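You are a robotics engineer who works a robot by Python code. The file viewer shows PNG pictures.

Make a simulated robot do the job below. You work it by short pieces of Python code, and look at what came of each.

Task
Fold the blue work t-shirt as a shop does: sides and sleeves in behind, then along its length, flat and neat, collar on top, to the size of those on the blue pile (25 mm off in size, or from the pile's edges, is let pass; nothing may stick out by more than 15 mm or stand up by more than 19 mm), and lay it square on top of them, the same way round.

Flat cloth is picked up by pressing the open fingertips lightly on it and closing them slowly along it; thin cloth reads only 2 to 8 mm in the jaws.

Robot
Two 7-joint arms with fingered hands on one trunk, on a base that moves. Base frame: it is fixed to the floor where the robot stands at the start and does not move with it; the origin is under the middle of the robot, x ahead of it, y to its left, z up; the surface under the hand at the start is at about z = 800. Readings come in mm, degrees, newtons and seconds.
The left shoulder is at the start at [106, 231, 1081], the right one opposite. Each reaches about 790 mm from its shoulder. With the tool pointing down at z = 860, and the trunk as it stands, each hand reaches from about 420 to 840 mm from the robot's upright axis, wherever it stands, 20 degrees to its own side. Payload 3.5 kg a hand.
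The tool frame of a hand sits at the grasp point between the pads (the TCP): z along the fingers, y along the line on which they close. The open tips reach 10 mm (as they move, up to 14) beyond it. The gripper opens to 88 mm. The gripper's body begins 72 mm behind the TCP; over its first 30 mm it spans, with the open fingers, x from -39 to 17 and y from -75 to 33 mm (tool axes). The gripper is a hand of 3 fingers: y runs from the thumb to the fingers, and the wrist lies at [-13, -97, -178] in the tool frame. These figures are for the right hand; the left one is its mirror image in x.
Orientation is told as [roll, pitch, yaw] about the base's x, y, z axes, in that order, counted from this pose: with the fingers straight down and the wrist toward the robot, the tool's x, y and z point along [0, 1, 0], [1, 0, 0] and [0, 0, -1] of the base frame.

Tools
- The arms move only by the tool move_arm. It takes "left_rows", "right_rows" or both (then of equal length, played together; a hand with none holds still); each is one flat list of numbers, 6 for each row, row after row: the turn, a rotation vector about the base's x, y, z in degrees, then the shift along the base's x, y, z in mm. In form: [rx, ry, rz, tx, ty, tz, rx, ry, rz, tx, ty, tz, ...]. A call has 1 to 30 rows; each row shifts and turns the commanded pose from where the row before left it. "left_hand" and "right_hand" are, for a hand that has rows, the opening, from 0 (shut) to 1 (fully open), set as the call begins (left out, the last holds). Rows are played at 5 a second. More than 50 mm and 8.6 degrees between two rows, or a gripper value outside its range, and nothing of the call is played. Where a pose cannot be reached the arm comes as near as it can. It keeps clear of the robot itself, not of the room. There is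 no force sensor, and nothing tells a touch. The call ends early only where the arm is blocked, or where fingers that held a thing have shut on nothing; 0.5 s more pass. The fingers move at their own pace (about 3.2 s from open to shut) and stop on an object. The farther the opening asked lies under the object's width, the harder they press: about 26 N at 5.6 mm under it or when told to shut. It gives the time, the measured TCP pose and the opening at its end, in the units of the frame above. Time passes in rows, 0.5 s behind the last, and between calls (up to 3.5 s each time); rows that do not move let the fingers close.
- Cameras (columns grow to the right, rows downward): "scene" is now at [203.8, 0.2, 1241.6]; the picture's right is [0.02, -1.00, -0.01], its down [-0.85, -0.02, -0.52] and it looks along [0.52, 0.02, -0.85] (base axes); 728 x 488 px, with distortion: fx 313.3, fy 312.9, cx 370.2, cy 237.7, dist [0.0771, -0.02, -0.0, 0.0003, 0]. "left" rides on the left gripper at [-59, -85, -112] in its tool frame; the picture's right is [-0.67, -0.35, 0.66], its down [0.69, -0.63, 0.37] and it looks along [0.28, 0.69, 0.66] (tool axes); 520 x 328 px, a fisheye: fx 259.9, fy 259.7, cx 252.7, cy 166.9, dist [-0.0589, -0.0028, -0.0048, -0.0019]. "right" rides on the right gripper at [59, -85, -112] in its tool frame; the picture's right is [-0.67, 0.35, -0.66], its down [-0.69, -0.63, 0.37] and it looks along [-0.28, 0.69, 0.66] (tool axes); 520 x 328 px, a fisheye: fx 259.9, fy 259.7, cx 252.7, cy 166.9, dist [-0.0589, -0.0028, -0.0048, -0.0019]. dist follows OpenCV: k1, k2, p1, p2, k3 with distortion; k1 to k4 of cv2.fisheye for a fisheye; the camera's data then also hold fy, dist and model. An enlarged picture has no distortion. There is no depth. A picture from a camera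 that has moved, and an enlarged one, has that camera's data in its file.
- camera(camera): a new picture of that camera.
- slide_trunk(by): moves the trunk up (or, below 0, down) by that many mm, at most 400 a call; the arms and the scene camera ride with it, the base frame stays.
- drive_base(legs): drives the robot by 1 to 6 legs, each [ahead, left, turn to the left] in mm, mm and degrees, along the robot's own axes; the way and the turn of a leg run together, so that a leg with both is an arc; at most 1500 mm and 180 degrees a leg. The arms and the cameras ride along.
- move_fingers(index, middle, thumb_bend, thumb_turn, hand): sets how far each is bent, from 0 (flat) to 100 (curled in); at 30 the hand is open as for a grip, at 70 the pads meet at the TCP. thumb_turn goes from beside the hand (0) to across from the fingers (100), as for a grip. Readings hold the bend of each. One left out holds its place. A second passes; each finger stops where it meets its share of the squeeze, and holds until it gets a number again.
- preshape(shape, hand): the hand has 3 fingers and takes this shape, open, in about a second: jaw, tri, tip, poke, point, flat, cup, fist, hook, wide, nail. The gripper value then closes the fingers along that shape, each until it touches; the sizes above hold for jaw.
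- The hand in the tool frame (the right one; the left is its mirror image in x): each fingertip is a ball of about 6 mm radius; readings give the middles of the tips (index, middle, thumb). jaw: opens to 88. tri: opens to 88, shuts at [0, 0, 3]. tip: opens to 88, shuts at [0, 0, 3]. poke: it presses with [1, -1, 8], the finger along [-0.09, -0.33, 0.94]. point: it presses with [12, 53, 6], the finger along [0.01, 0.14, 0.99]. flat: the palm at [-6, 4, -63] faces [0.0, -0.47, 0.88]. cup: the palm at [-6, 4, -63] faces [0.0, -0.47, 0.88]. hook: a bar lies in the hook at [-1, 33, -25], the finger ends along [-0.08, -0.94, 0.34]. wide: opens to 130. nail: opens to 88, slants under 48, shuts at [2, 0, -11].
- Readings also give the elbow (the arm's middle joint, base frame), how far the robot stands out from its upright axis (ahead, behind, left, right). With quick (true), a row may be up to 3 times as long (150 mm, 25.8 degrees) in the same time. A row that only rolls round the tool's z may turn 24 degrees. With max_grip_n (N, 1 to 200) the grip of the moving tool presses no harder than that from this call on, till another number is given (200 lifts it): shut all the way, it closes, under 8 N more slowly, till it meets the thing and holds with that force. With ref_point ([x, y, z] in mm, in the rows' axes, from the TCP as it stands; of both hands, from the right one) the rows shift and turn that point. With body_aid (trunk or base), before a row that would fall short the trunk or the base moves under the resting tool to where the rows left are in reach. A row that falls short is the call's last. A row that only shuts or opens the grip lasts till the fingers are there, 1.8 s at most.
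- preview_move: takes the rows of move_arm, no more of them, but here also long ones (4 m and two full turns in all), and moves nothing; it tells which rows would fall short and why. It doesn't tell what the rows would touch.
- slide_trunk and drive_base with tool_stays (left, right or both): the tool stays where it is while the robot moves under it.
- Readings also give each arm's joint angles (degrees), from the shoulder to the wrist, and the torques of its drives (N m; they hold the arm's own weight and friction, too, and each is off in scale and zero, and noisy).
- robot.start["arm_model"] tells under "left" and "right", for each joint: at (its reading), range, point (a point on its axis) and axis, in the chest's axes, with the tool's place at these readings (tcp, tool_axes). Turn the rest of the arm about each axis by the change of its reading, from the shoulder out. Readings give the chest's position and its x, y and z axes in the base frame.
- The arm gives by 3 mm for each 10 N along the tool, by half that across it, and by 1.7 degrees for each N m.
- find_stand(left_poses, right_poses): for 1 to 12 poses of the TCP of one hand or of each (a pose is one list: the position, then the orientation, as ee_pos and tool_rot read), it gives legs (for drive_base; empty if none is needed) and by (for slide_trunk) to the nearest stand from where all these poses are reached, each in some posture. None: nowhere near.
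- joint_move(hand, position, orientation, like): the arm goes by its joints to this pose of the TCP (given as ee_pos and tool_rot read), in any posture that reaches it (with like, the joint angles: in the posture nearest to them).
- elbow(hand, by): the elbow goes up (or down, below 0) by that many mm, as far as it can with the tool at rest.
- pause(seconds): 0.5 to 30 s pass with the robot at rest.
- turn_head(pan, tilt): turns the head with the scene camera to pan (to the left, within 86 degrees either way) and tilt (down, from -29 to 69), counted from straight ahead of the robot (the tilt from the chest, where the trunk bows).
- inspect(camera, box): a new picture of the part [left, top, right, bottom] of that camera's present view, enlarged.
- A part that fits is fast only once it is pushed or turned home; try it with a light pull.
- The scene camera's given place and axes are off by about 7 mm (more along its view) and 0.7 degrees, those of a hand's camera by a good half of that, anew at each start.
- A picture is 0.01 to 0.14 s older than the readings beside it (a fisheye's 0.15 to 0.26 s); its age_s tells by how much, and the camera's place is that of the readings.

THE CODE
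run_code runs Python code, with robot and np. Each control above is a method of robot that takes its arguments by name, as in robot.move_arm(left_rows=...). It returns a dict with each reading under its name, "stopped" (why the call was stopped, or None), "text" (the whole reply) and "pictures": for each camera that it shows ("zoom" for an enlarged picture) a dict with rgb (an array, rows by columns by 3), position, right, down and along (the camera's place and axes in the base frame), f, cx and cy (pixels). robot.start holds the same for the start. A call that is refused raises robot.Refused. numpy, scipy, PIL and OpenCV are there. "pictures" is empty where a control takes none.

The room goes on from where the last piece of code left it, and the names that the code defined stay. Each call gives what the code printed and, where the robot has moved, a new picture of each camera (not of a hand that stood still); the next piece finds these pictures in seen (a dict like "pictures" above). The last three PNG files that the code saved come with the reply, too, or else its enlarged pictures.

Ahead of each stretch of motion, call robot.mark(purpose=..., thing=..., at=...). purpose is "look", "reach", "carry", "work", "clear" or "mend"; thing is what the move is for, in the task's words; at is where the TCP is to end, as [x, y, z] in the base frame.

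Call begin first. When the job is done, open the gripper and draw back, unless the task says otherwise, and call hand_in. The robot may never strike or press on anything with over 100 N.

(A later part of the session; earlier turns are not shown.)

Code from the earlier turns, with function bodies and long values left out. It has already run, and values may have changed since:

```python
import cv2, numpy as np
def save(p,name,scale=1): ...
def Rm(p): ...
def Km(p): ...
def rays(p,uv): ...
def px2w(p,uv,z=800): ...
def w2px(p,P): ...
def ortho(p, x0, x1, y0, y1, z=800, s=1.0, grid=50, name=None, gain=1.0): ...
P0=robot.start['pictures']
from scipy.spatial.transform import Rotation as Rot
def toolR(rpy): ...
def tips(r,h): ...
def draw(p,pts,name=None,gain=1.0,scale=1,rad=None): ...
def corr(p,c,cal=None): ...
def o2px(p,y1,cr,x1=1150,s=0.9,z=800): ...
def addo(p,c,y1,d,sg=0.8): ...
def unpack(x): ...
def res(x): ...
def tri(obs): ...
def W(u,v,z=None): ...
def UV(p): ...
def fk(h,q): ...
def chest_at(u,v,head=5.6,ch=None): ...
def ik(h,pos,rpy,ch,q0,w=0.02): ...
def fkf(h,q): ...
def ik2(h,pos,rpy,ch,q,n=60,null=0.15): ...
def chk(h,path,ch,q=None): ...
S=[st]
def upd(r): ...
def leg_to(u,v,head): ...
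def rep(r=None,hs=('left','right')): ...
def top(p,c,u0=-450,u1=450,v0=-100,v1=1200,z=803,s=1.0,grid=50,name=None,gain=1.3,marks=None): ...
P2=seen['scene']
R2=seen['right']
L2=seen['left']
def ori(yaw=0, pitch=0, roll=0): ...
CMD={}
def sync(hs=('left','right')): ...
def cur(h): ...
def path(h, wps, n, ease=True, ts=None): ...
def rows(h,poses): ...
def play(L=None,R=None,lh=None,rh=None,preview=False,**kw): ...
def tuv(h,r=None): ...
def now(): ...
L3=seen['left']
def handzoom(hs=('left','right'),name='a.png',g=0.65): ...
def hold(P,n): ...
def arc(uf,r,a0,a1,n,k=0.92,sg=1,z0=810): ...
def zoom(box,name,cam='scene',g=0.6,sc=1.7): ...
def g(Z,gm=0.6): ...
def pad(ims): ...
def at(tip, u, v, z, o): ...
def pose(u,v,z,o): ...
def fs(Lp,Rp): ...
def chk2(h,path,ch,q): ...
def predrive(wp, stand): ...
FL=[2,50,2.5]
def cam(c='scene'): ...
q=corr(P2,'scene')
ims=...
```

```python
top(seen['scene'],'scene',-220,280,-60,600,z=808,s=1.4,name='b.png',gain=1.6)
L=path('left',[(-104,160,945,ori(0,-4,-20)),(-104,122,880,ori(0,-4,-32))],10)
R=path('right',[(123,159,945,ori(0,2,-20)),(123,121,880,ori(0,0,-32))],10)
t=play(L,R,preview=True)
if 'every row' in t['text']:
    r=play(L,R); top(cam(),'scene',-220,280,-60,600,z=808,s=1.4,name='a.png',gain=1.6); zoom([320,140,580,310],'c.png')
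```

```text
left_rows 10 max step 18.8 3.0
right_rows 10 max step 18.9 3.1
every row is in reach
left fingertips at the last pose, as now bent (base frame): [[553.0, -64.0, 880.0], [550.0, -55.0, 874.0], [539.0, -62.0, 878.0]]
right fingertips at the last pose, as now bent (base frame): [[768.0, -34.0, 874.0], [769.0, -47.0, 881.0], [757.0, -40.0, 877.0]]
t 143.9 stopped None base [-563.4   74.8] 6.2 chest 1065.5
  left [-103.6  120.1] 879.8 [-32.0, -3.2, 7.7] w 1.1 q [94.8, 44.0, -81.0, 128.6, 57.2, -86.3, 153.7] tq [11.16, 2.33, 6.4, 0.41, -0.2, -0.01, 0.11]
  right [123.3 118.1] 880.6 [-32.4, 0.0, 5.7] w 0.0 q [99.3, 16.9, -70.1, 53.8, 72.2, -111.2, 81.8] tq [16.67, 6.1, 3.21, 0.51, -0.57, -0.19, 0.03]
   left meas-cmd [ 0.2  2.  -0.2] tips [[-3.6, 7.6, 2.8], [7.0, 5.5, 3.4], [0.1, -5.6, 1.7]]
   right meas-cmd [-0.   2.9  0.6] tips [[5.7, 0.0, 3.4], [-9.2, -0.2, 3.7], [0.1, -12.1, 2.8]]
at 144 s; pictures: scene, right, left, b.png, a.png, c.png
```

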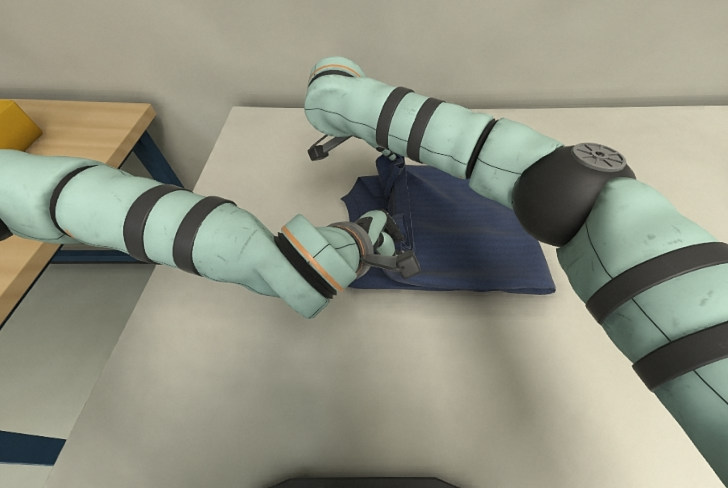

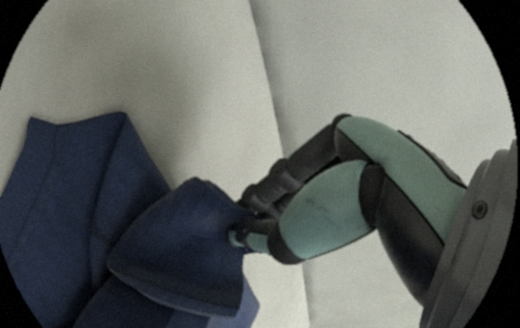

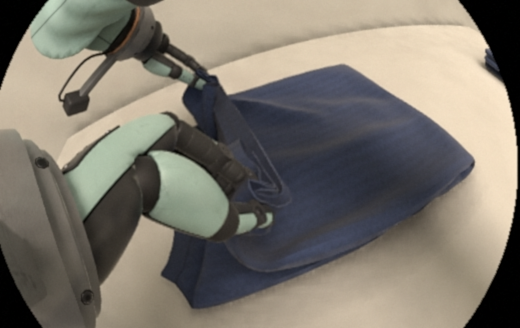

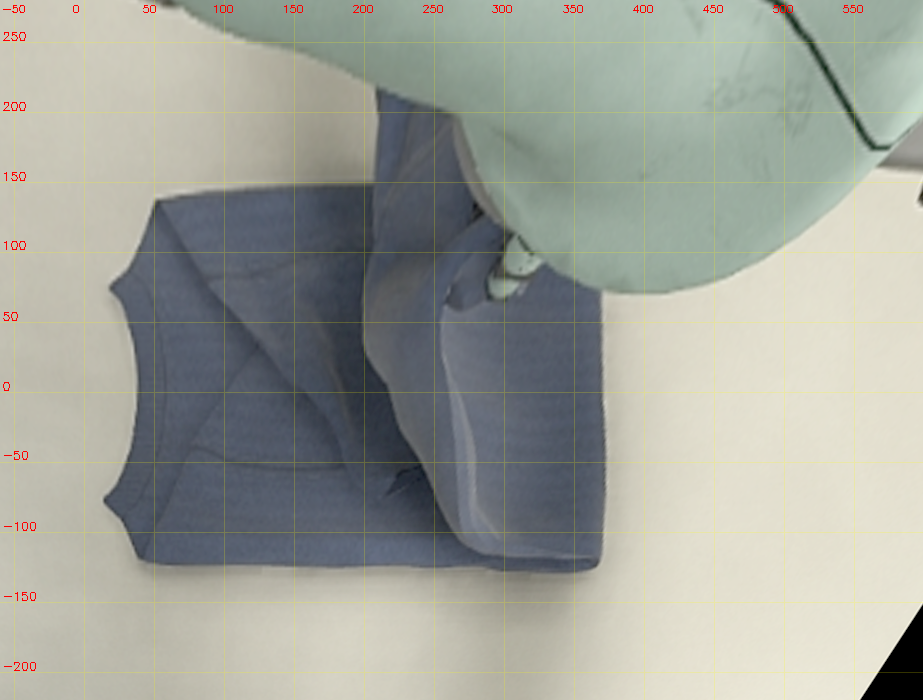

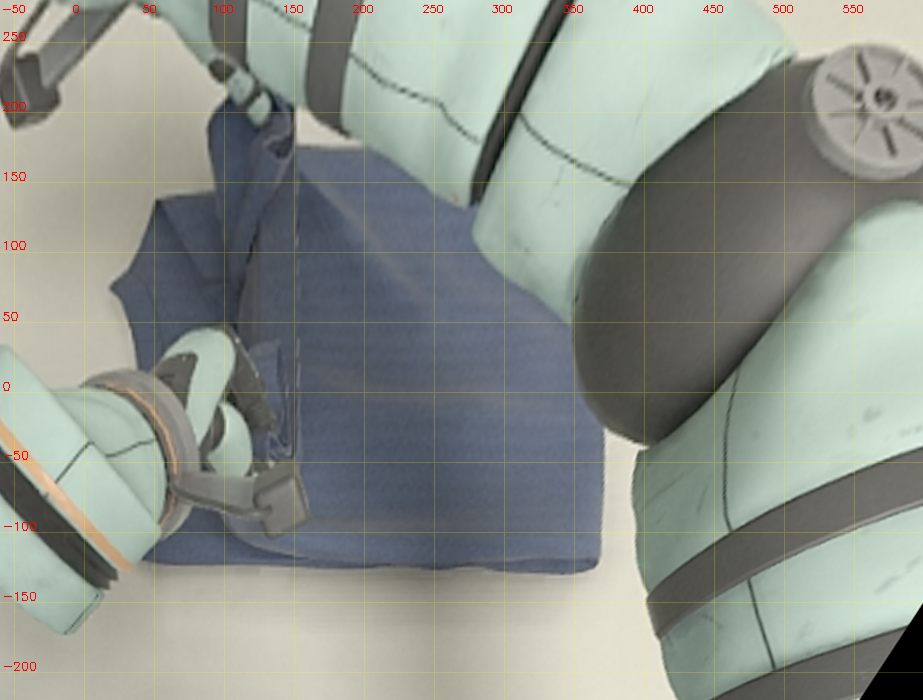

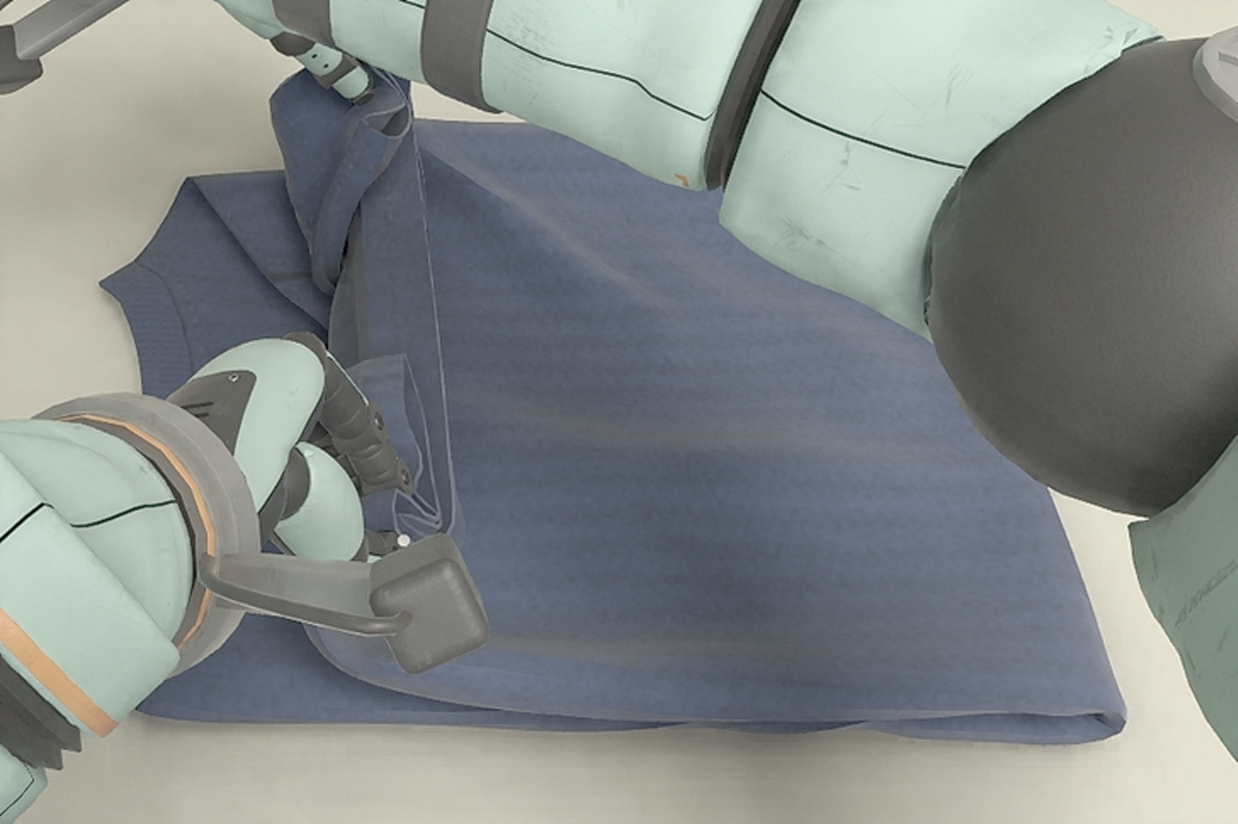

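```python
L=path('left',[(-105,100,866,ori(-4,-3,-38)),(-106,84,850,ori(-8,-2,-44))],6)
R=path('right',[(123,100,866,ori(2,0,-37)),(124,86,850,ori(5,-2,-42))],6)
t=play(L,R,preview=True)
if 'every row' in t['text']:
    r=play(L,R); top(cam(),'scene',-220,280,-60,600,z=812,s=1.4,name='a.png',gain=1.6); handzoom(name='b.png')
```

```text
left_rows 6 max step 10.3 2.9
right_rows 6 max step 10.0 2.4
every row is in reach
left fingertips at the last pose, as now bent (base frame): [[546.0, -27.0, 851.0], [545.0, -19.0, 844.0], [534.0, -24.0, 848.0]]
right fingertips at the last pose, as now bent (base frame): [[766.0, 0.0, 844.0], [769.0, -11.0, 853.0], [755.0, -6.0, 848.0]]
t 145.6 stopped None base [-563.4   74.8] 6.2 chest 1065.5
  left [-105.5   82.2] 850.2 [-43.6, -7.1, 1.2] w 1.1 q [78.3, 56.1, -79.8, 131.9, 28.1, -60.0, 144.0] tq [9.95, 2.91, 5.71, 1.63, -0.17, 0.08, 0.13]
  right [124.7  82. ] 850.3 [-42.1, 2.0, 10.6] w 0.0 q [101.0, 2.1, -75.3, 32.8, 65.5, -102.2, 68.6] tq [16.05, 5.21, 1.95, 0.42, -0.64, -0.18, 0.04]
   left meas-cmd [0.3 1.8 0.2] tips [[-3.6, 7.6, 2.8], [7.0, 5.5, 3.4], [0.1, -5.6, 1.7]]
   right meas-cmd [0.3 4.1 0.3] tips [[5.7, 0.0, 3.4], [-9.9, -0.2, 4.2], [0.1, -12.1, 2.8]]
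at 146 s; pictures: scene, right, left, a.png, b.png
```

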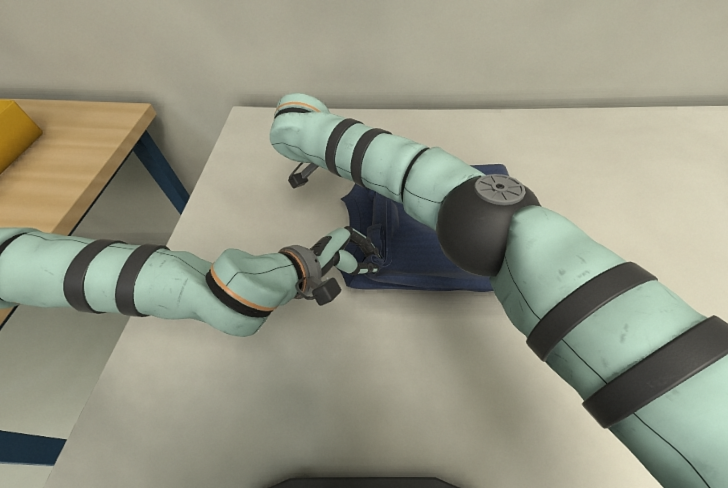

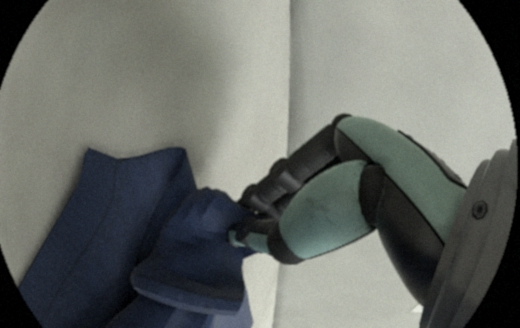

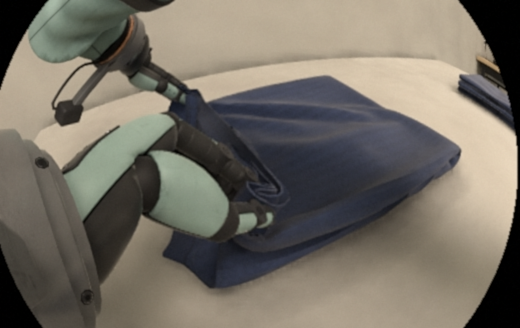

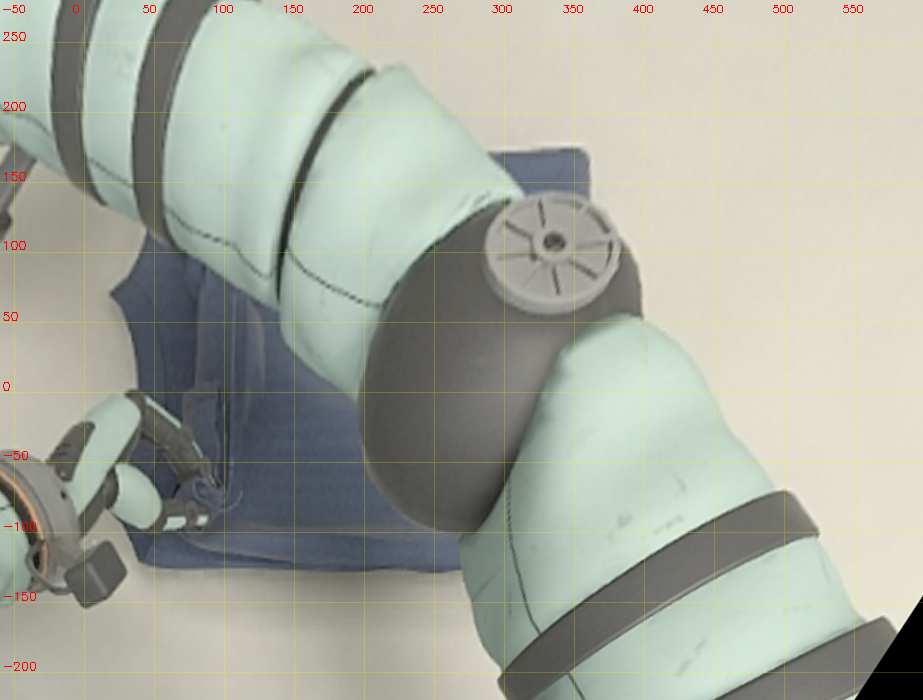

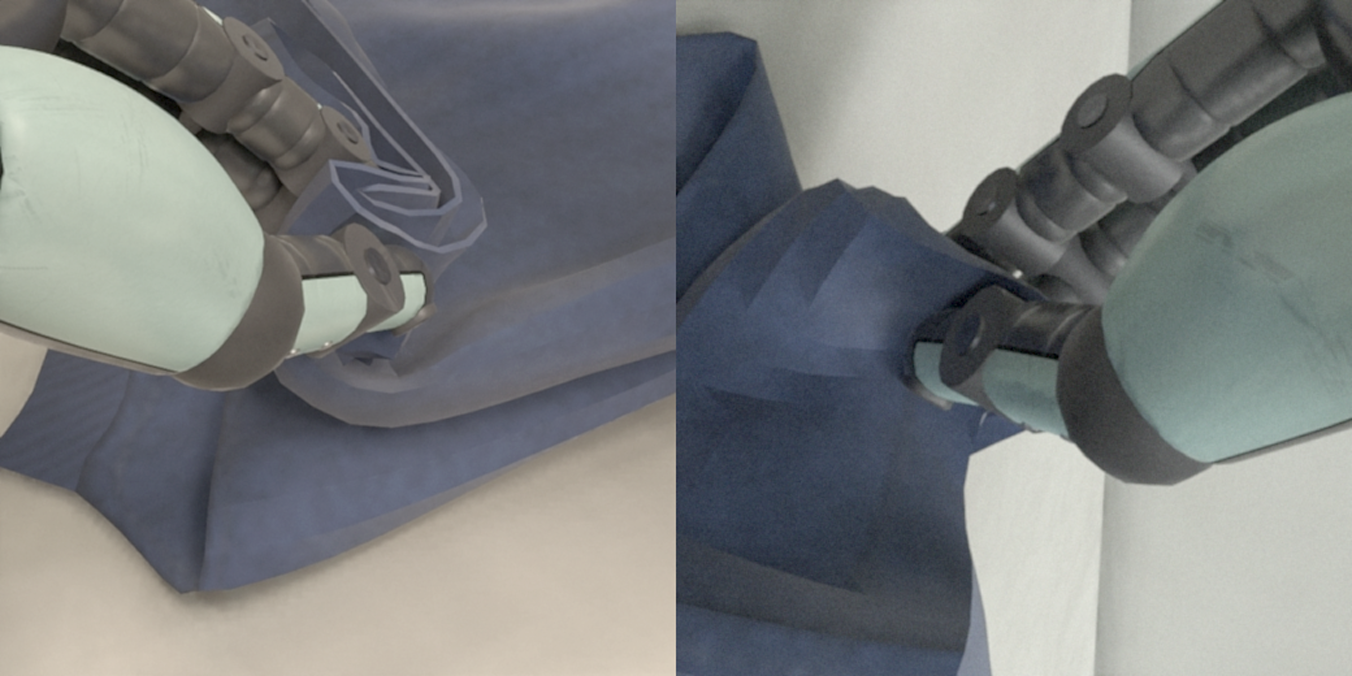

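```python
robot.mark(purpose='clear',thing='hem of the blue work t-shirt',at=W(110,130,930).tolist())
cl,cr=cur('left'),cur('right')
L=[CMD['left']]*5; R=[CMD['right']]*5
L+=path('left',[(cl[0],cl[1]-12,880,ori(-8,-2,-36)),(-100,95,925,ori(-20,0,-15)),(-100,130,930,ori(-35,0,0))],12)
R+=path('right',[(cr[0],cr[1]-6,880,ori(5,-2,-34)),(115,100,925,ori(25,0,-12)),(110,135,930,ori(45,0,0))],12)
t=play(L,R,preview=True)
if 'every row' in t['text']:
    r=play(L,R,lh=0.8,rh=0.8); top(cam(),'scene',-220,280,-60,600,z=812,s=1.4,name='a.png',gain=1.6)
```

```text
left_rows 17 max step 14.8 5.7
right_rows 17 max step 15.2 6.4
every row is in reach
left fingertips at the last pose, as now bent (base frame): [[554.0, -75.0, 927.0], [557.0, -65.0, 927.0], [544.0, -65.0, 928.0]]
right fingertips at the last pose, as now bent (base frame): [[753.0, -48.0, 927.0], [764.0, -58.0, 926.0], [750.0, -61.0, 927.0]]
t 150.5 stopped None base [-563.4   74.8] 6.2 chest 1065.5
  left [-99.8 129.1] 930.2 [-0.1, -0.3, -29.6] w 67.4 q [119.2, 42.2, -88.1, 116.0, 86.8, -70.7, 94.8] tq [11.16, 4.06, 6.47, -1.47, -0.22, 0.11, 0.16]
  right [109.8 133.3] 930.2 [-0.1, -0.1, 50.5] w 71.0 q [87.5, 38.2, -45.3, 70.8, 96.5, -83.7, 24.6] tq [16.43, 5.63, 3.66, 1.35, -0.03, 0.29, 0.04]
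   left meas-cmd [0.1 0.9 0.2] tips [[-5.2, 40.6, 2.6], [8.4, 41.8, 2.7], [-0.4, -41.4, 2.1]]
   right meas-cmd [-0.3  1.7  0.2] tips [[5.4, 42.0, 4.3], [-9.3, 40.9, 2.8], [-0.8, -42.0, 2.2]]
at 150 s; pictures: scene, right, left, a.png
```

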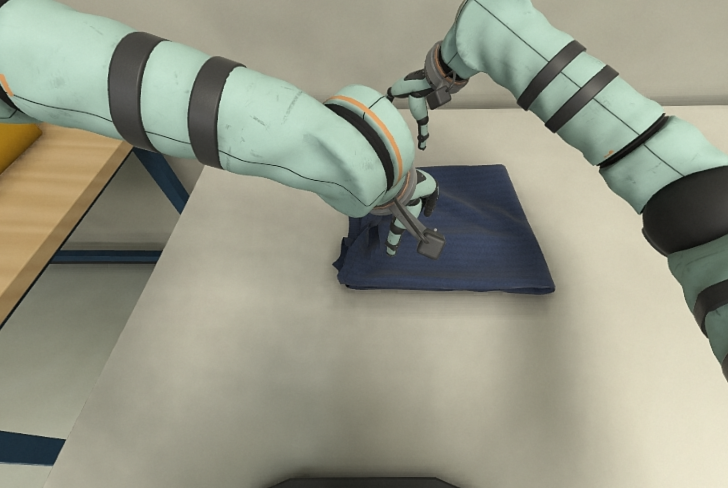

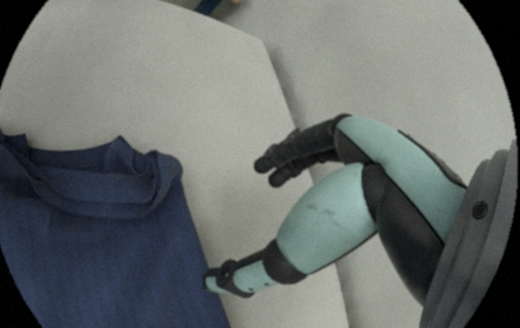

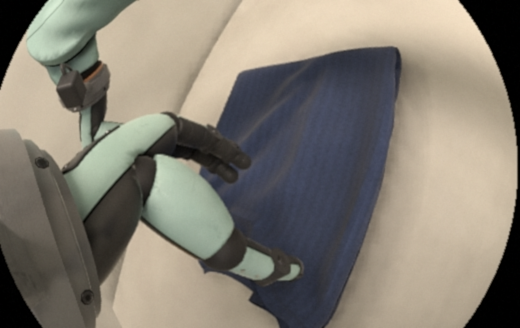

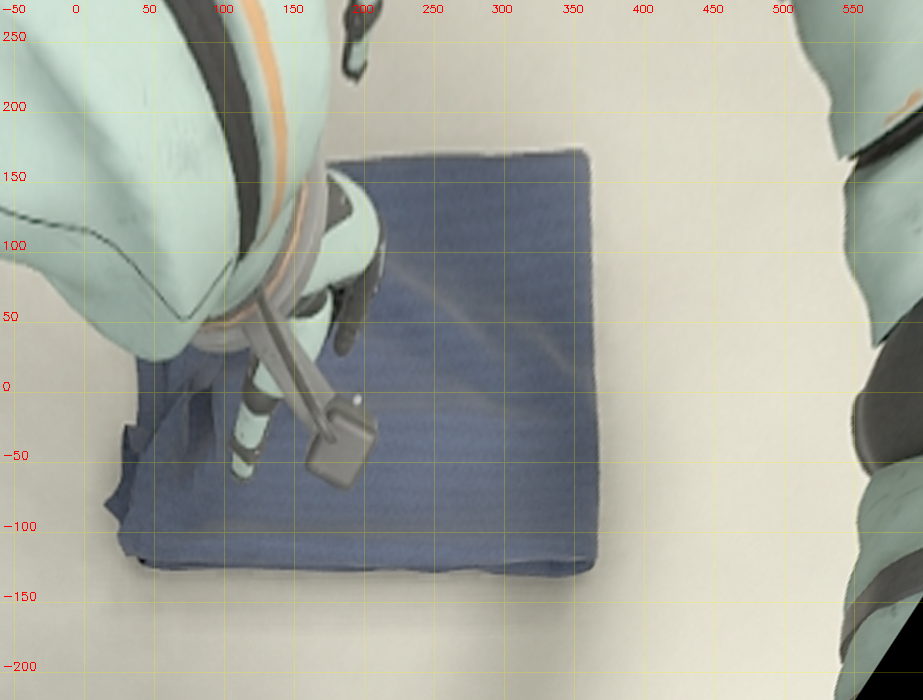

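```python
Ps=cam(); Rs=cam('right'); Ls=cam('left')
Zr_=robot.inspect(camera='right',box=[0,100,220,260])['pictures']['zoom']; save(g(Zr_,0.5),'b.png',2)
a=np.hstack([top(Rs,'right',-160,200,-20,400,z=825,s=1.5,grid=20*2+10,gain=1.8),top(Ls,'left',-160,200,-20,400,z=825,s=1.5,gain=1.8)]); save(a,'a.png')
zoom([320,150,570,310],'c.png');
Zs_=robot.inspect(camera='scene',box=[440,150,570,305])['pictures']['zoom']; Zl=robot.inspect(camera='left',box=[220,30,420,200])['pictures']['zoom']
print(UV(px2w(corr(Ls,'left'),[(239,73),(398,48)],815)),UV(px2w(corr(Ls,'left'),[(239,73),(398,48)],825)),UV(px2w(corr(Ps,'scene'),[(503,165),(554,291)],815)),UV(px2w(corr(Ps,'scene'),[(503,165),(554,291)],825)))
```

```text
[[ 178.7  362.3]
 [-125.5  365.4]] [[ 161.9  351.9]
 [-128.9  354.9]] [[ 166.2  356.5]
 [-127.8  360.5]] [[ 154.3  350.2]
 [-133.1  354. ]]
at 150 s; pictures: b.png, a.png, c.png
```

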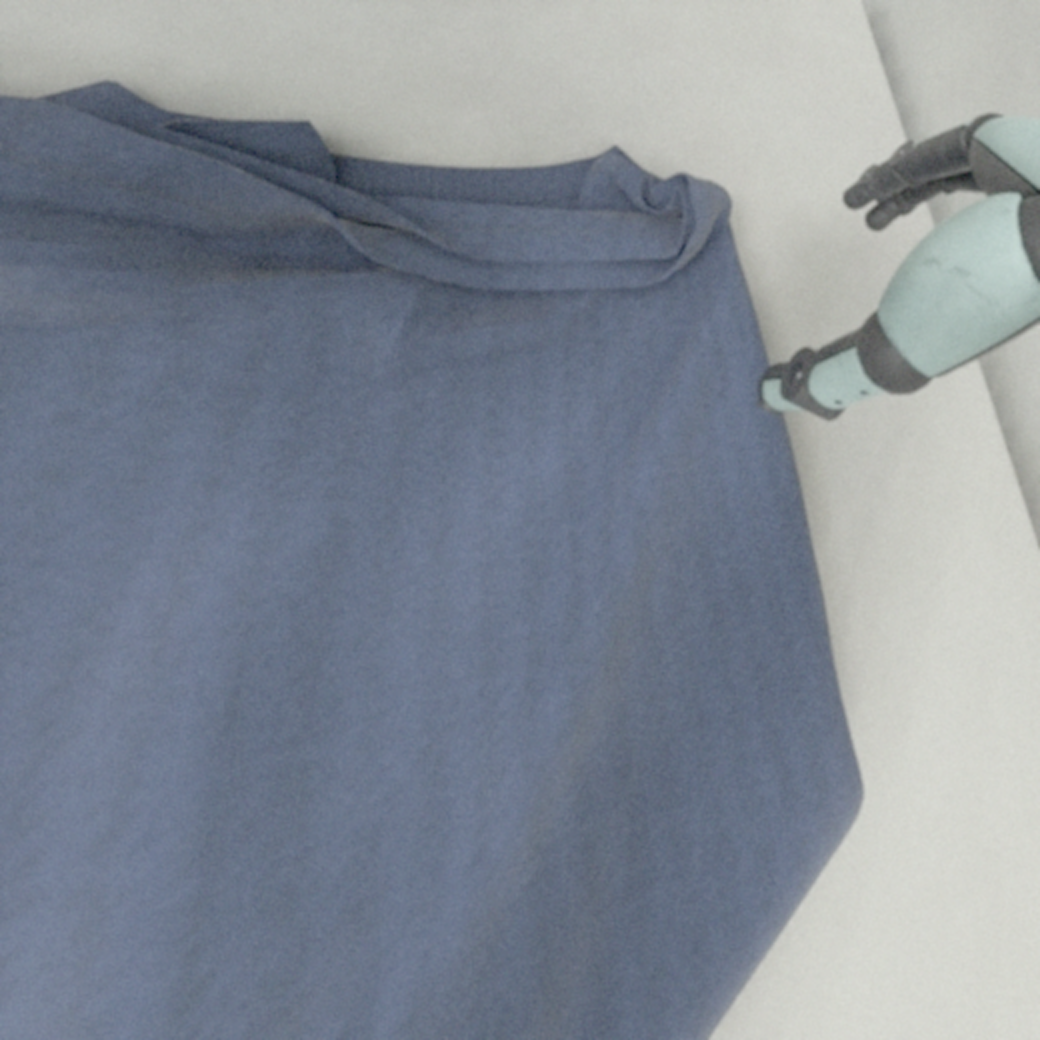

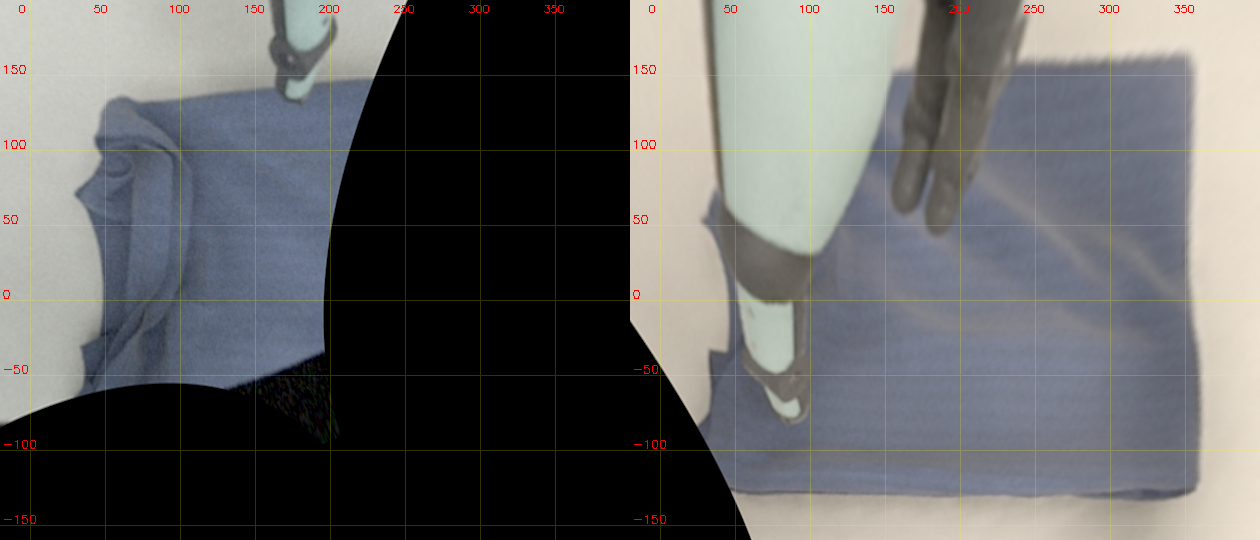

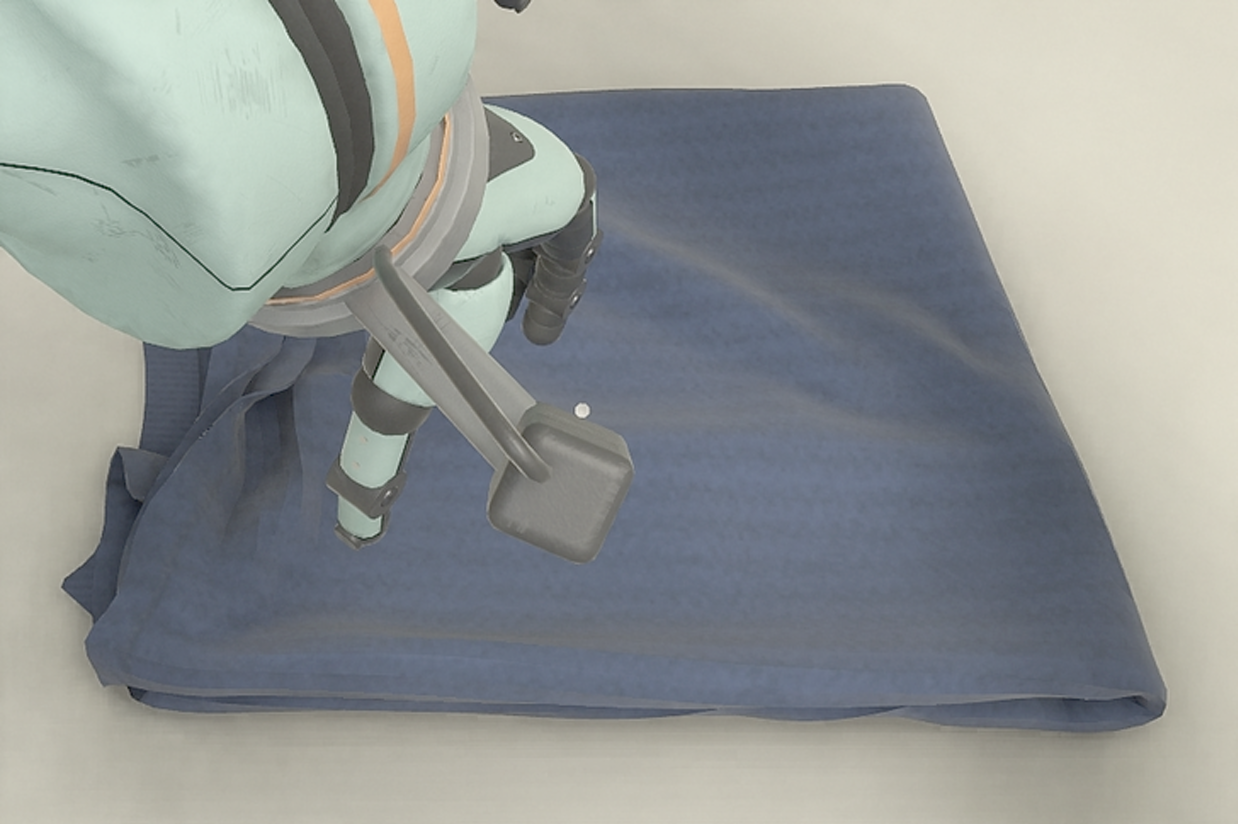

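```python
robot.mark(purpose='reach',thing='curled hem of the blue work t-shirt',at=W(0,90,845).tolist())
r=upd(robot.drive_base(legs=[leg_to(-555,275,5.6)])); rep(); sync()
Ps2=cam(); Za=zoom([195,150,335,300],'a.png',sc=1.6); top(Ps2,'scene',-160,200,-20,400,z=820,s=2.5,grid=20,name='b.png',gain=1.8);
```

```text
t 152.5 stopped None base [-552.1  276.1] 4.8 chest 1065.5
  left [-92.9 339.8] 930.0 [-0.1, -0.2, -30.3] w 67.4 q [119.2, 42.1, -88.1, 115.9, 86.7, -70.7, 94.9] tq [11.44, 3.62, 6.47, -1.87, -0.13, 0.03, 0.11]
  right [116.4 346.3] 930.1 [0.0, -0.1, 49.6] w 71.0 q [87.6, 38.2, -45.3, 70.8, 96.5, -83.7, 24.7] tq [16.24, 5.4, 3.83, 1.31, 0.03, 0.38, 0.02]
at 153 s; pictures: scene, right, left, a.png, b.png
```

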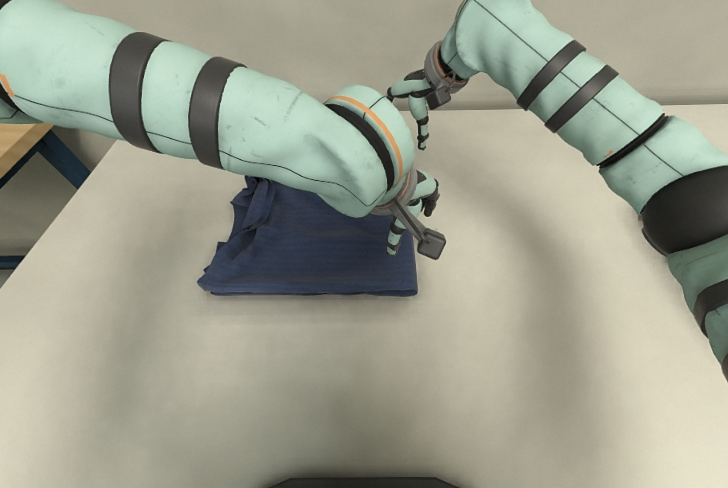

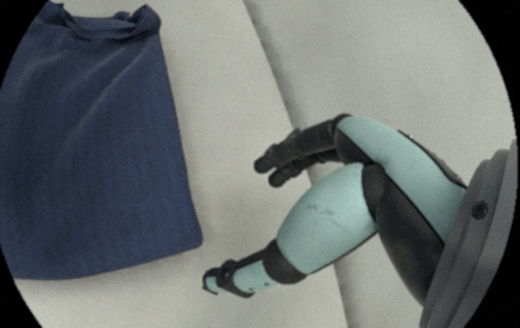

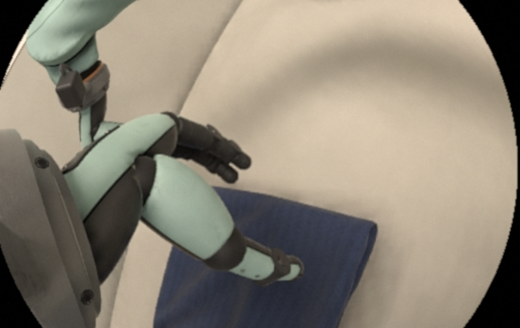

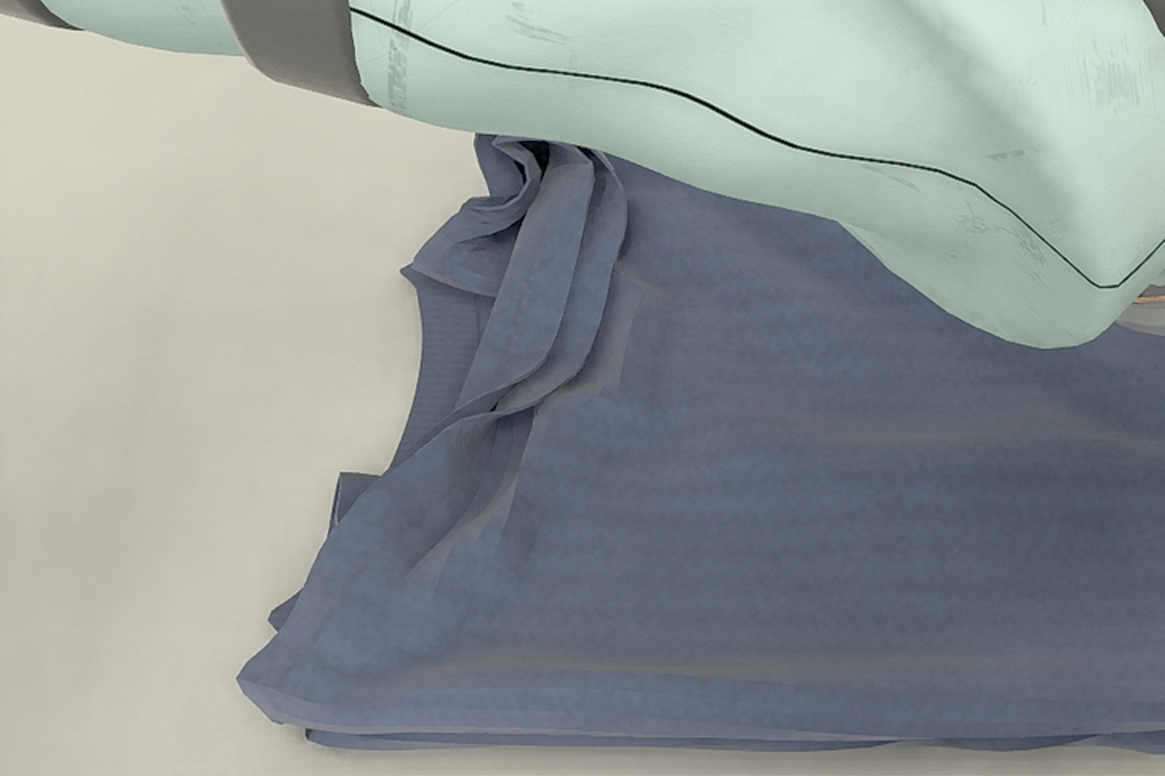

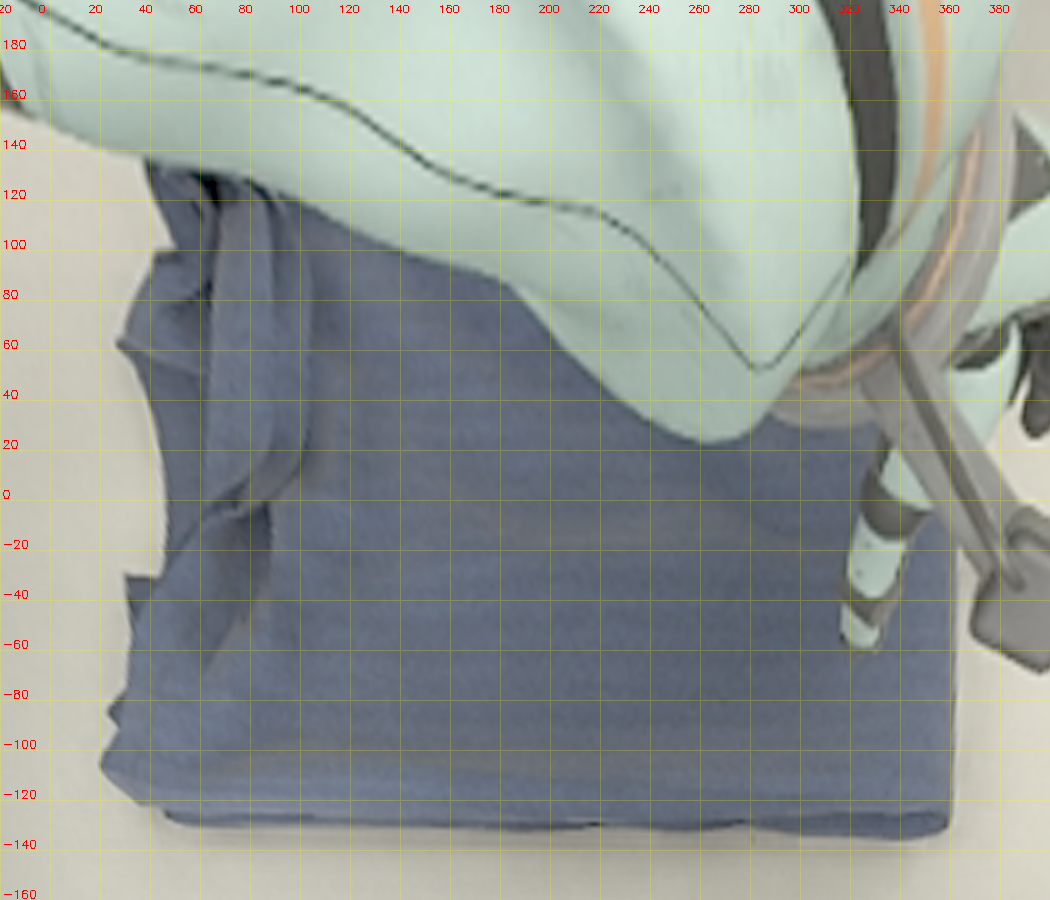

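```python
robot.mark(purpose='work',thing='smooth the hem of the blue work t-shirt',at=W(110,-40,845).tolist())
oL=Rot.from_euler('z',-72,degrees=True)*ori(0,20)
L1=path('left',[at(FL,-25,170,875,oL),at(FL,-8,125,824,oL)],13)
R1=path('right',[(100,372,900,ori(78,0,0))],13)
t=play(L1,R1,preview=True)
if 'every row' in t['text']:
    r=play(L1,R1,lh=1,rh=0.8); print(tips(r,'left')[:,2])
    L1=path('left',[at(FL,8,80,823,oL),at(FL,45,58,823,oL),at(FL,85,50,823,oL)],10)
    t=play(L1,None,preview=True)
    r=play(L1); zoom([150,130,350,300],'a.png',sc=1.6)
```

```text
left_rows 13 max step 27.6 5.3
right_rows 13 max step 4.2 3.3
every row is in reach
left fingertips at the last pose, as now bent (base frame): [[629.0, -48.0, 827.0], [642.0, -43.0, 827.0], [603.0, 25.0, 856.0]]
right fingertips at the last pose, as now bent (base frame): [[771.0, -248.0, 896.0], [785.0, -250.0, 897.0], [767.0, -332.0, 897.0]]
t 156.1 stopped None base [-552.1  276. ] 4.8 chest 1065.5
  left [-24.   79.7] 843.1 [-0.1, 19.7, -66.3] w 86.2 q [94.7, 68.3, -82.6, 99.8, 121.7, -73.0, -1.8] tq [12.0, 4.35, 6.73, -0.63, 0.25, 0.17, 0.13]
  right [100.1 371.3] 899.7 [-0.1, -0.1, 83.6] w 71.0 q [84.2, 35.2, -37.6, 58.1, 117.9, -96.4, -16.7] tq [16.24, 7.01, 3.26, 2.12, 0.32, 0.34, 0.02]
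   left meas-cmd [-0.   2.  -0.4] tips [[-5.6, 49.2, 1.6], [9.3, 49.9, 3.1], [0.2, -50.5, 1.2]]
   right meas-cmd [ 0.1  0.7 -0.3] tips [[5.4, 42.0, 4.3], [-9.3, 40.9, 2.8], [-0.8, -42.0, 2.2]]
[825.  823.3 859. ]
left_rows 10 max step 18.0 0.0
every row is in reach
left fingertips at the last pose, as now bent (base frame): [[718.0, 28.0, 824.0], [731.0, 33.0, 823.0], [685.0, 115.0, 858.0]]
t 158.6 stopped None base [-552.1  276. ] 4.8 chest 1064.9
  left [68.6  4.5] 841.8 [-0.2, 19.7, -66.4] w 86.2 q [92.9, 61.0, -79.9, 67.8, 133.6, -82.8, -24.4] tq [13.33, 4.94, 6.37, -0.98, 0.21, 0.27, 0.08]
   left meas-cmd [-0.5  2.2 -0.7] tips [[-5.6, 49.2, 1.6], [9.3, 49.9, 3.1], [0.2, -50.5, 1.2]]
at 159 s; pictures: scene, right, left, a.png
```

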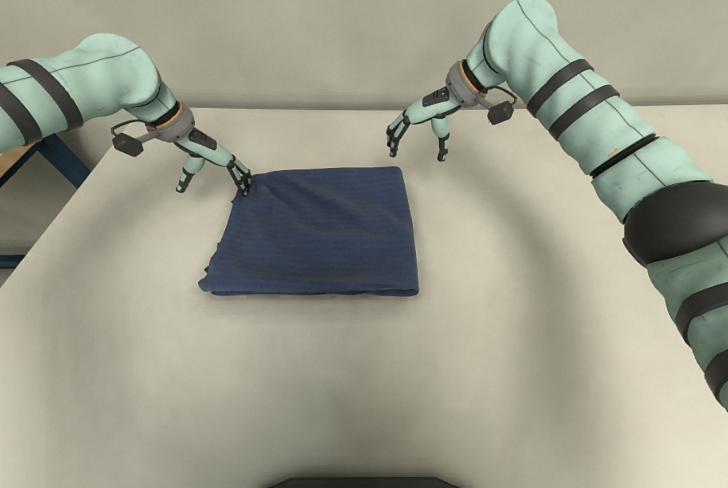

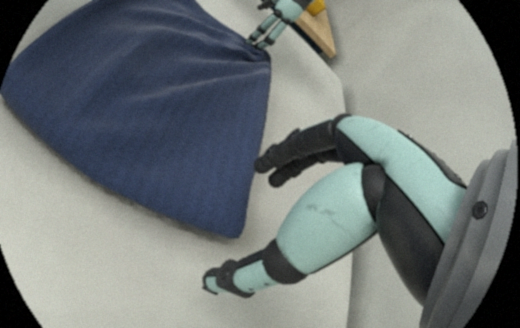

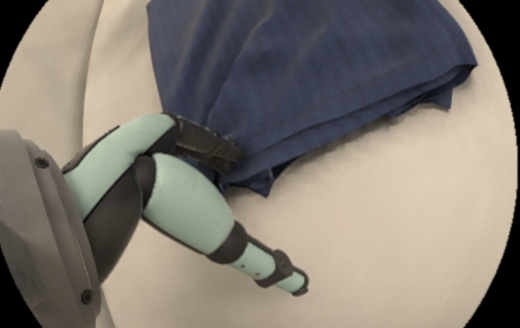

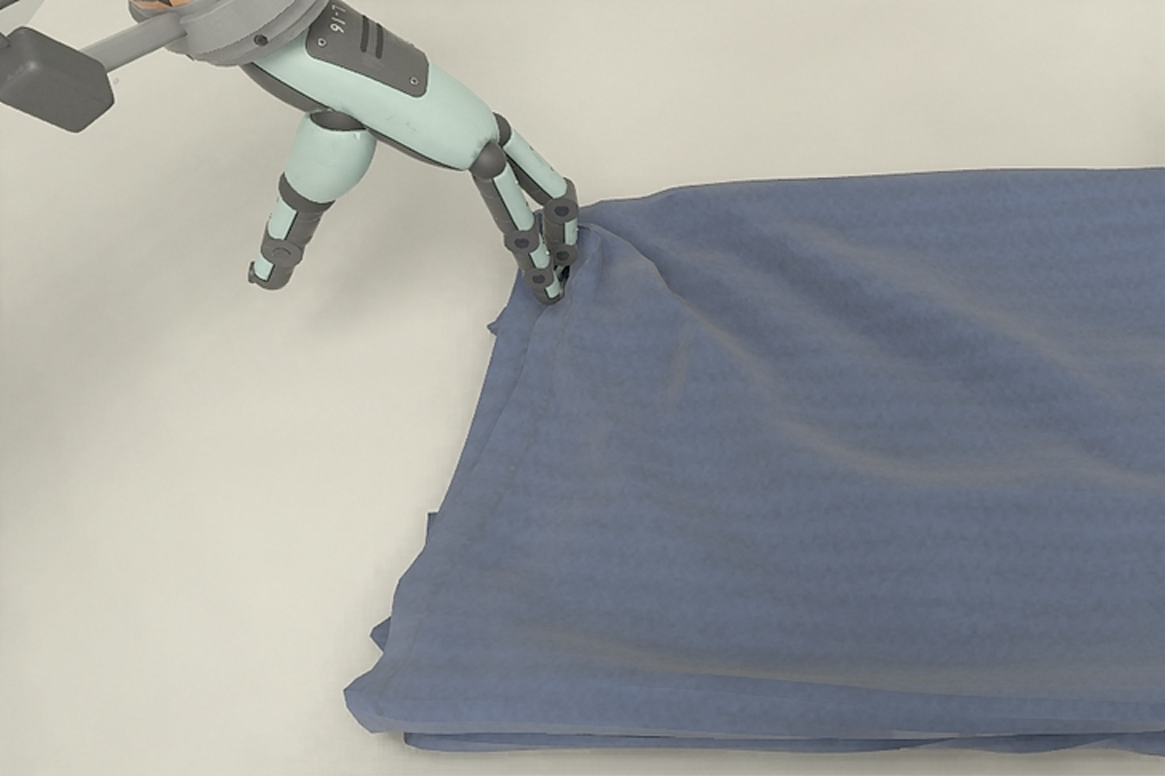

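```python
zoom([215,150,305,215],'a.png',sc=1.5)
Z=robot.inspect(camera='right',box=[210,10,300,90])['pictures']['zoom']; save(g(Z,0.5),'b.png',1.6)
Z=robot.inspect(camera='left',box=[170,90,310,220])['pictures']['zoom']; save(g(Z,0.5),'c.png',1.6)
```

```text
at 164 s; pictures: a.png, b.png, c.png
```

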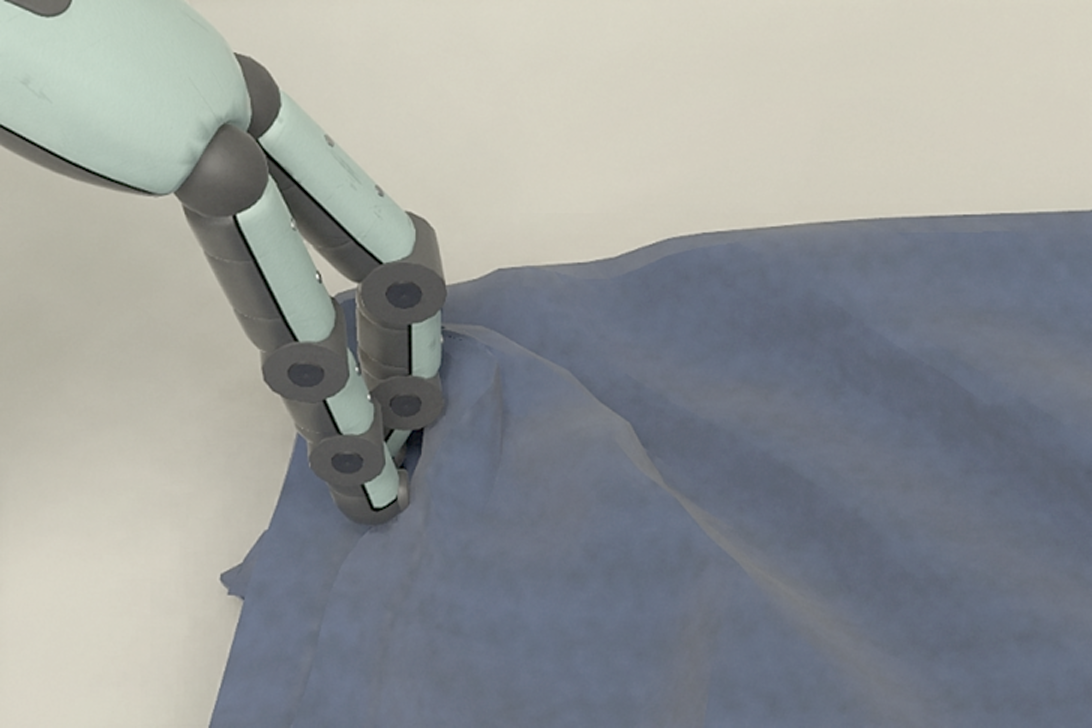

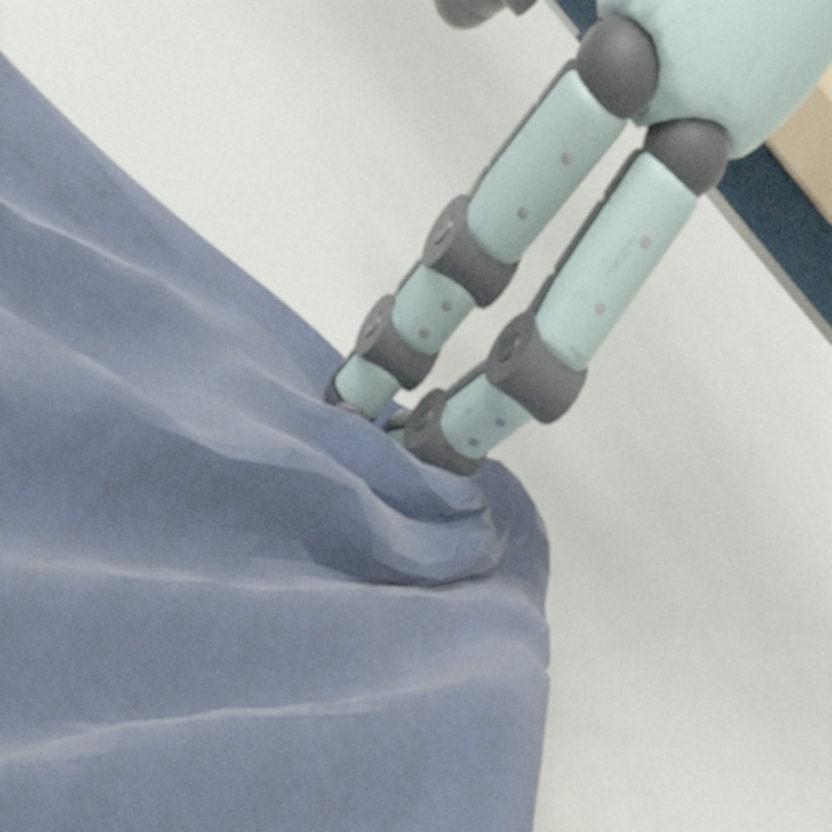

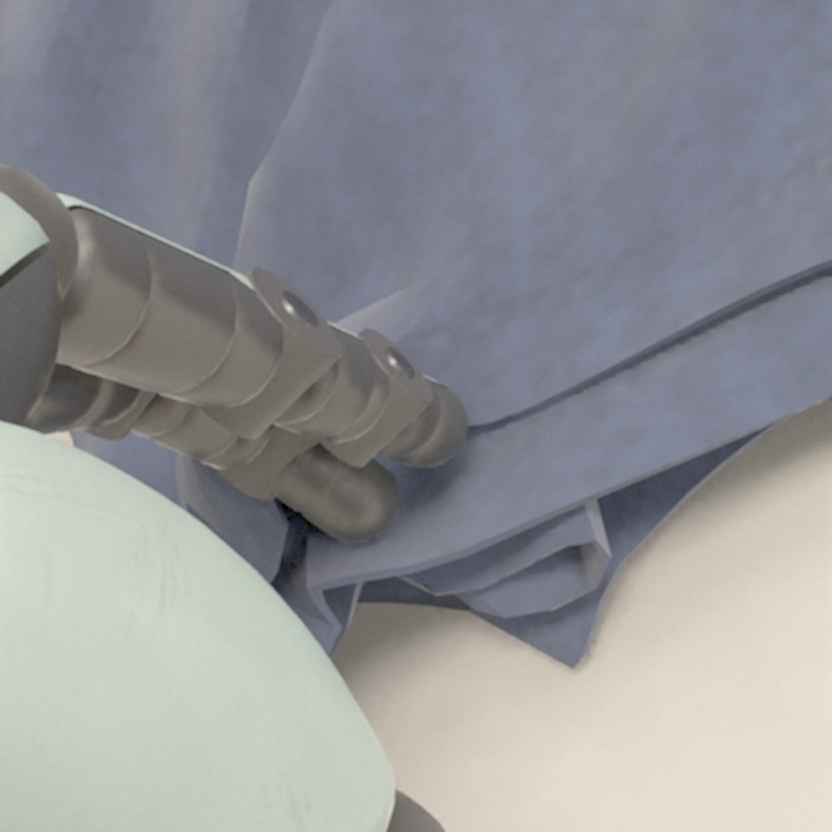

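```python
L1=path('left',[at(FL,86,28,826,oL),at(FL,84,25,850,oL),at(FL,70,100,885,oL)],10,ts=[.25,.5,1])
r=play(L1)
Za=zoom([215,150,305,215],'a.png',sc=1.5); Ls=cam('left'); Rs=cam('right')
Zr_=robot.inspect(camera='right',box=[200,10,290,90])['pictures']['zoom']; save(g(Zr_,0.5),'b.png',1.6)
Zl=robot.inspect(camera='left',box=[170,130,340,290])['pictures']['zoom']; save(g(Zl,0.5),'c.png',1.6)
```

```text
t 168.2 stopped None base [-552.1  276. ] 4.8 chest 1065.7
  left [54.1 55.1] 904.8 [-0.1, 19.7, -66.3] w 86.2 q [101.0, 61.3, -80.8, 75.1, 135.8, -86.9, -12.7] tq [13.04, 4.32, 6.65, -1.45, 0.39, 0.22, 0.07]
   left meas-cmd [0.1 1.6 0.3] tips [[-5.6, 49.2, 1.6], [9.3, 49.9, 3.1], [0.2, -50.5, 1.2]]
at 168 s; pictures: scene, left, a.png, b.png, c.png
```

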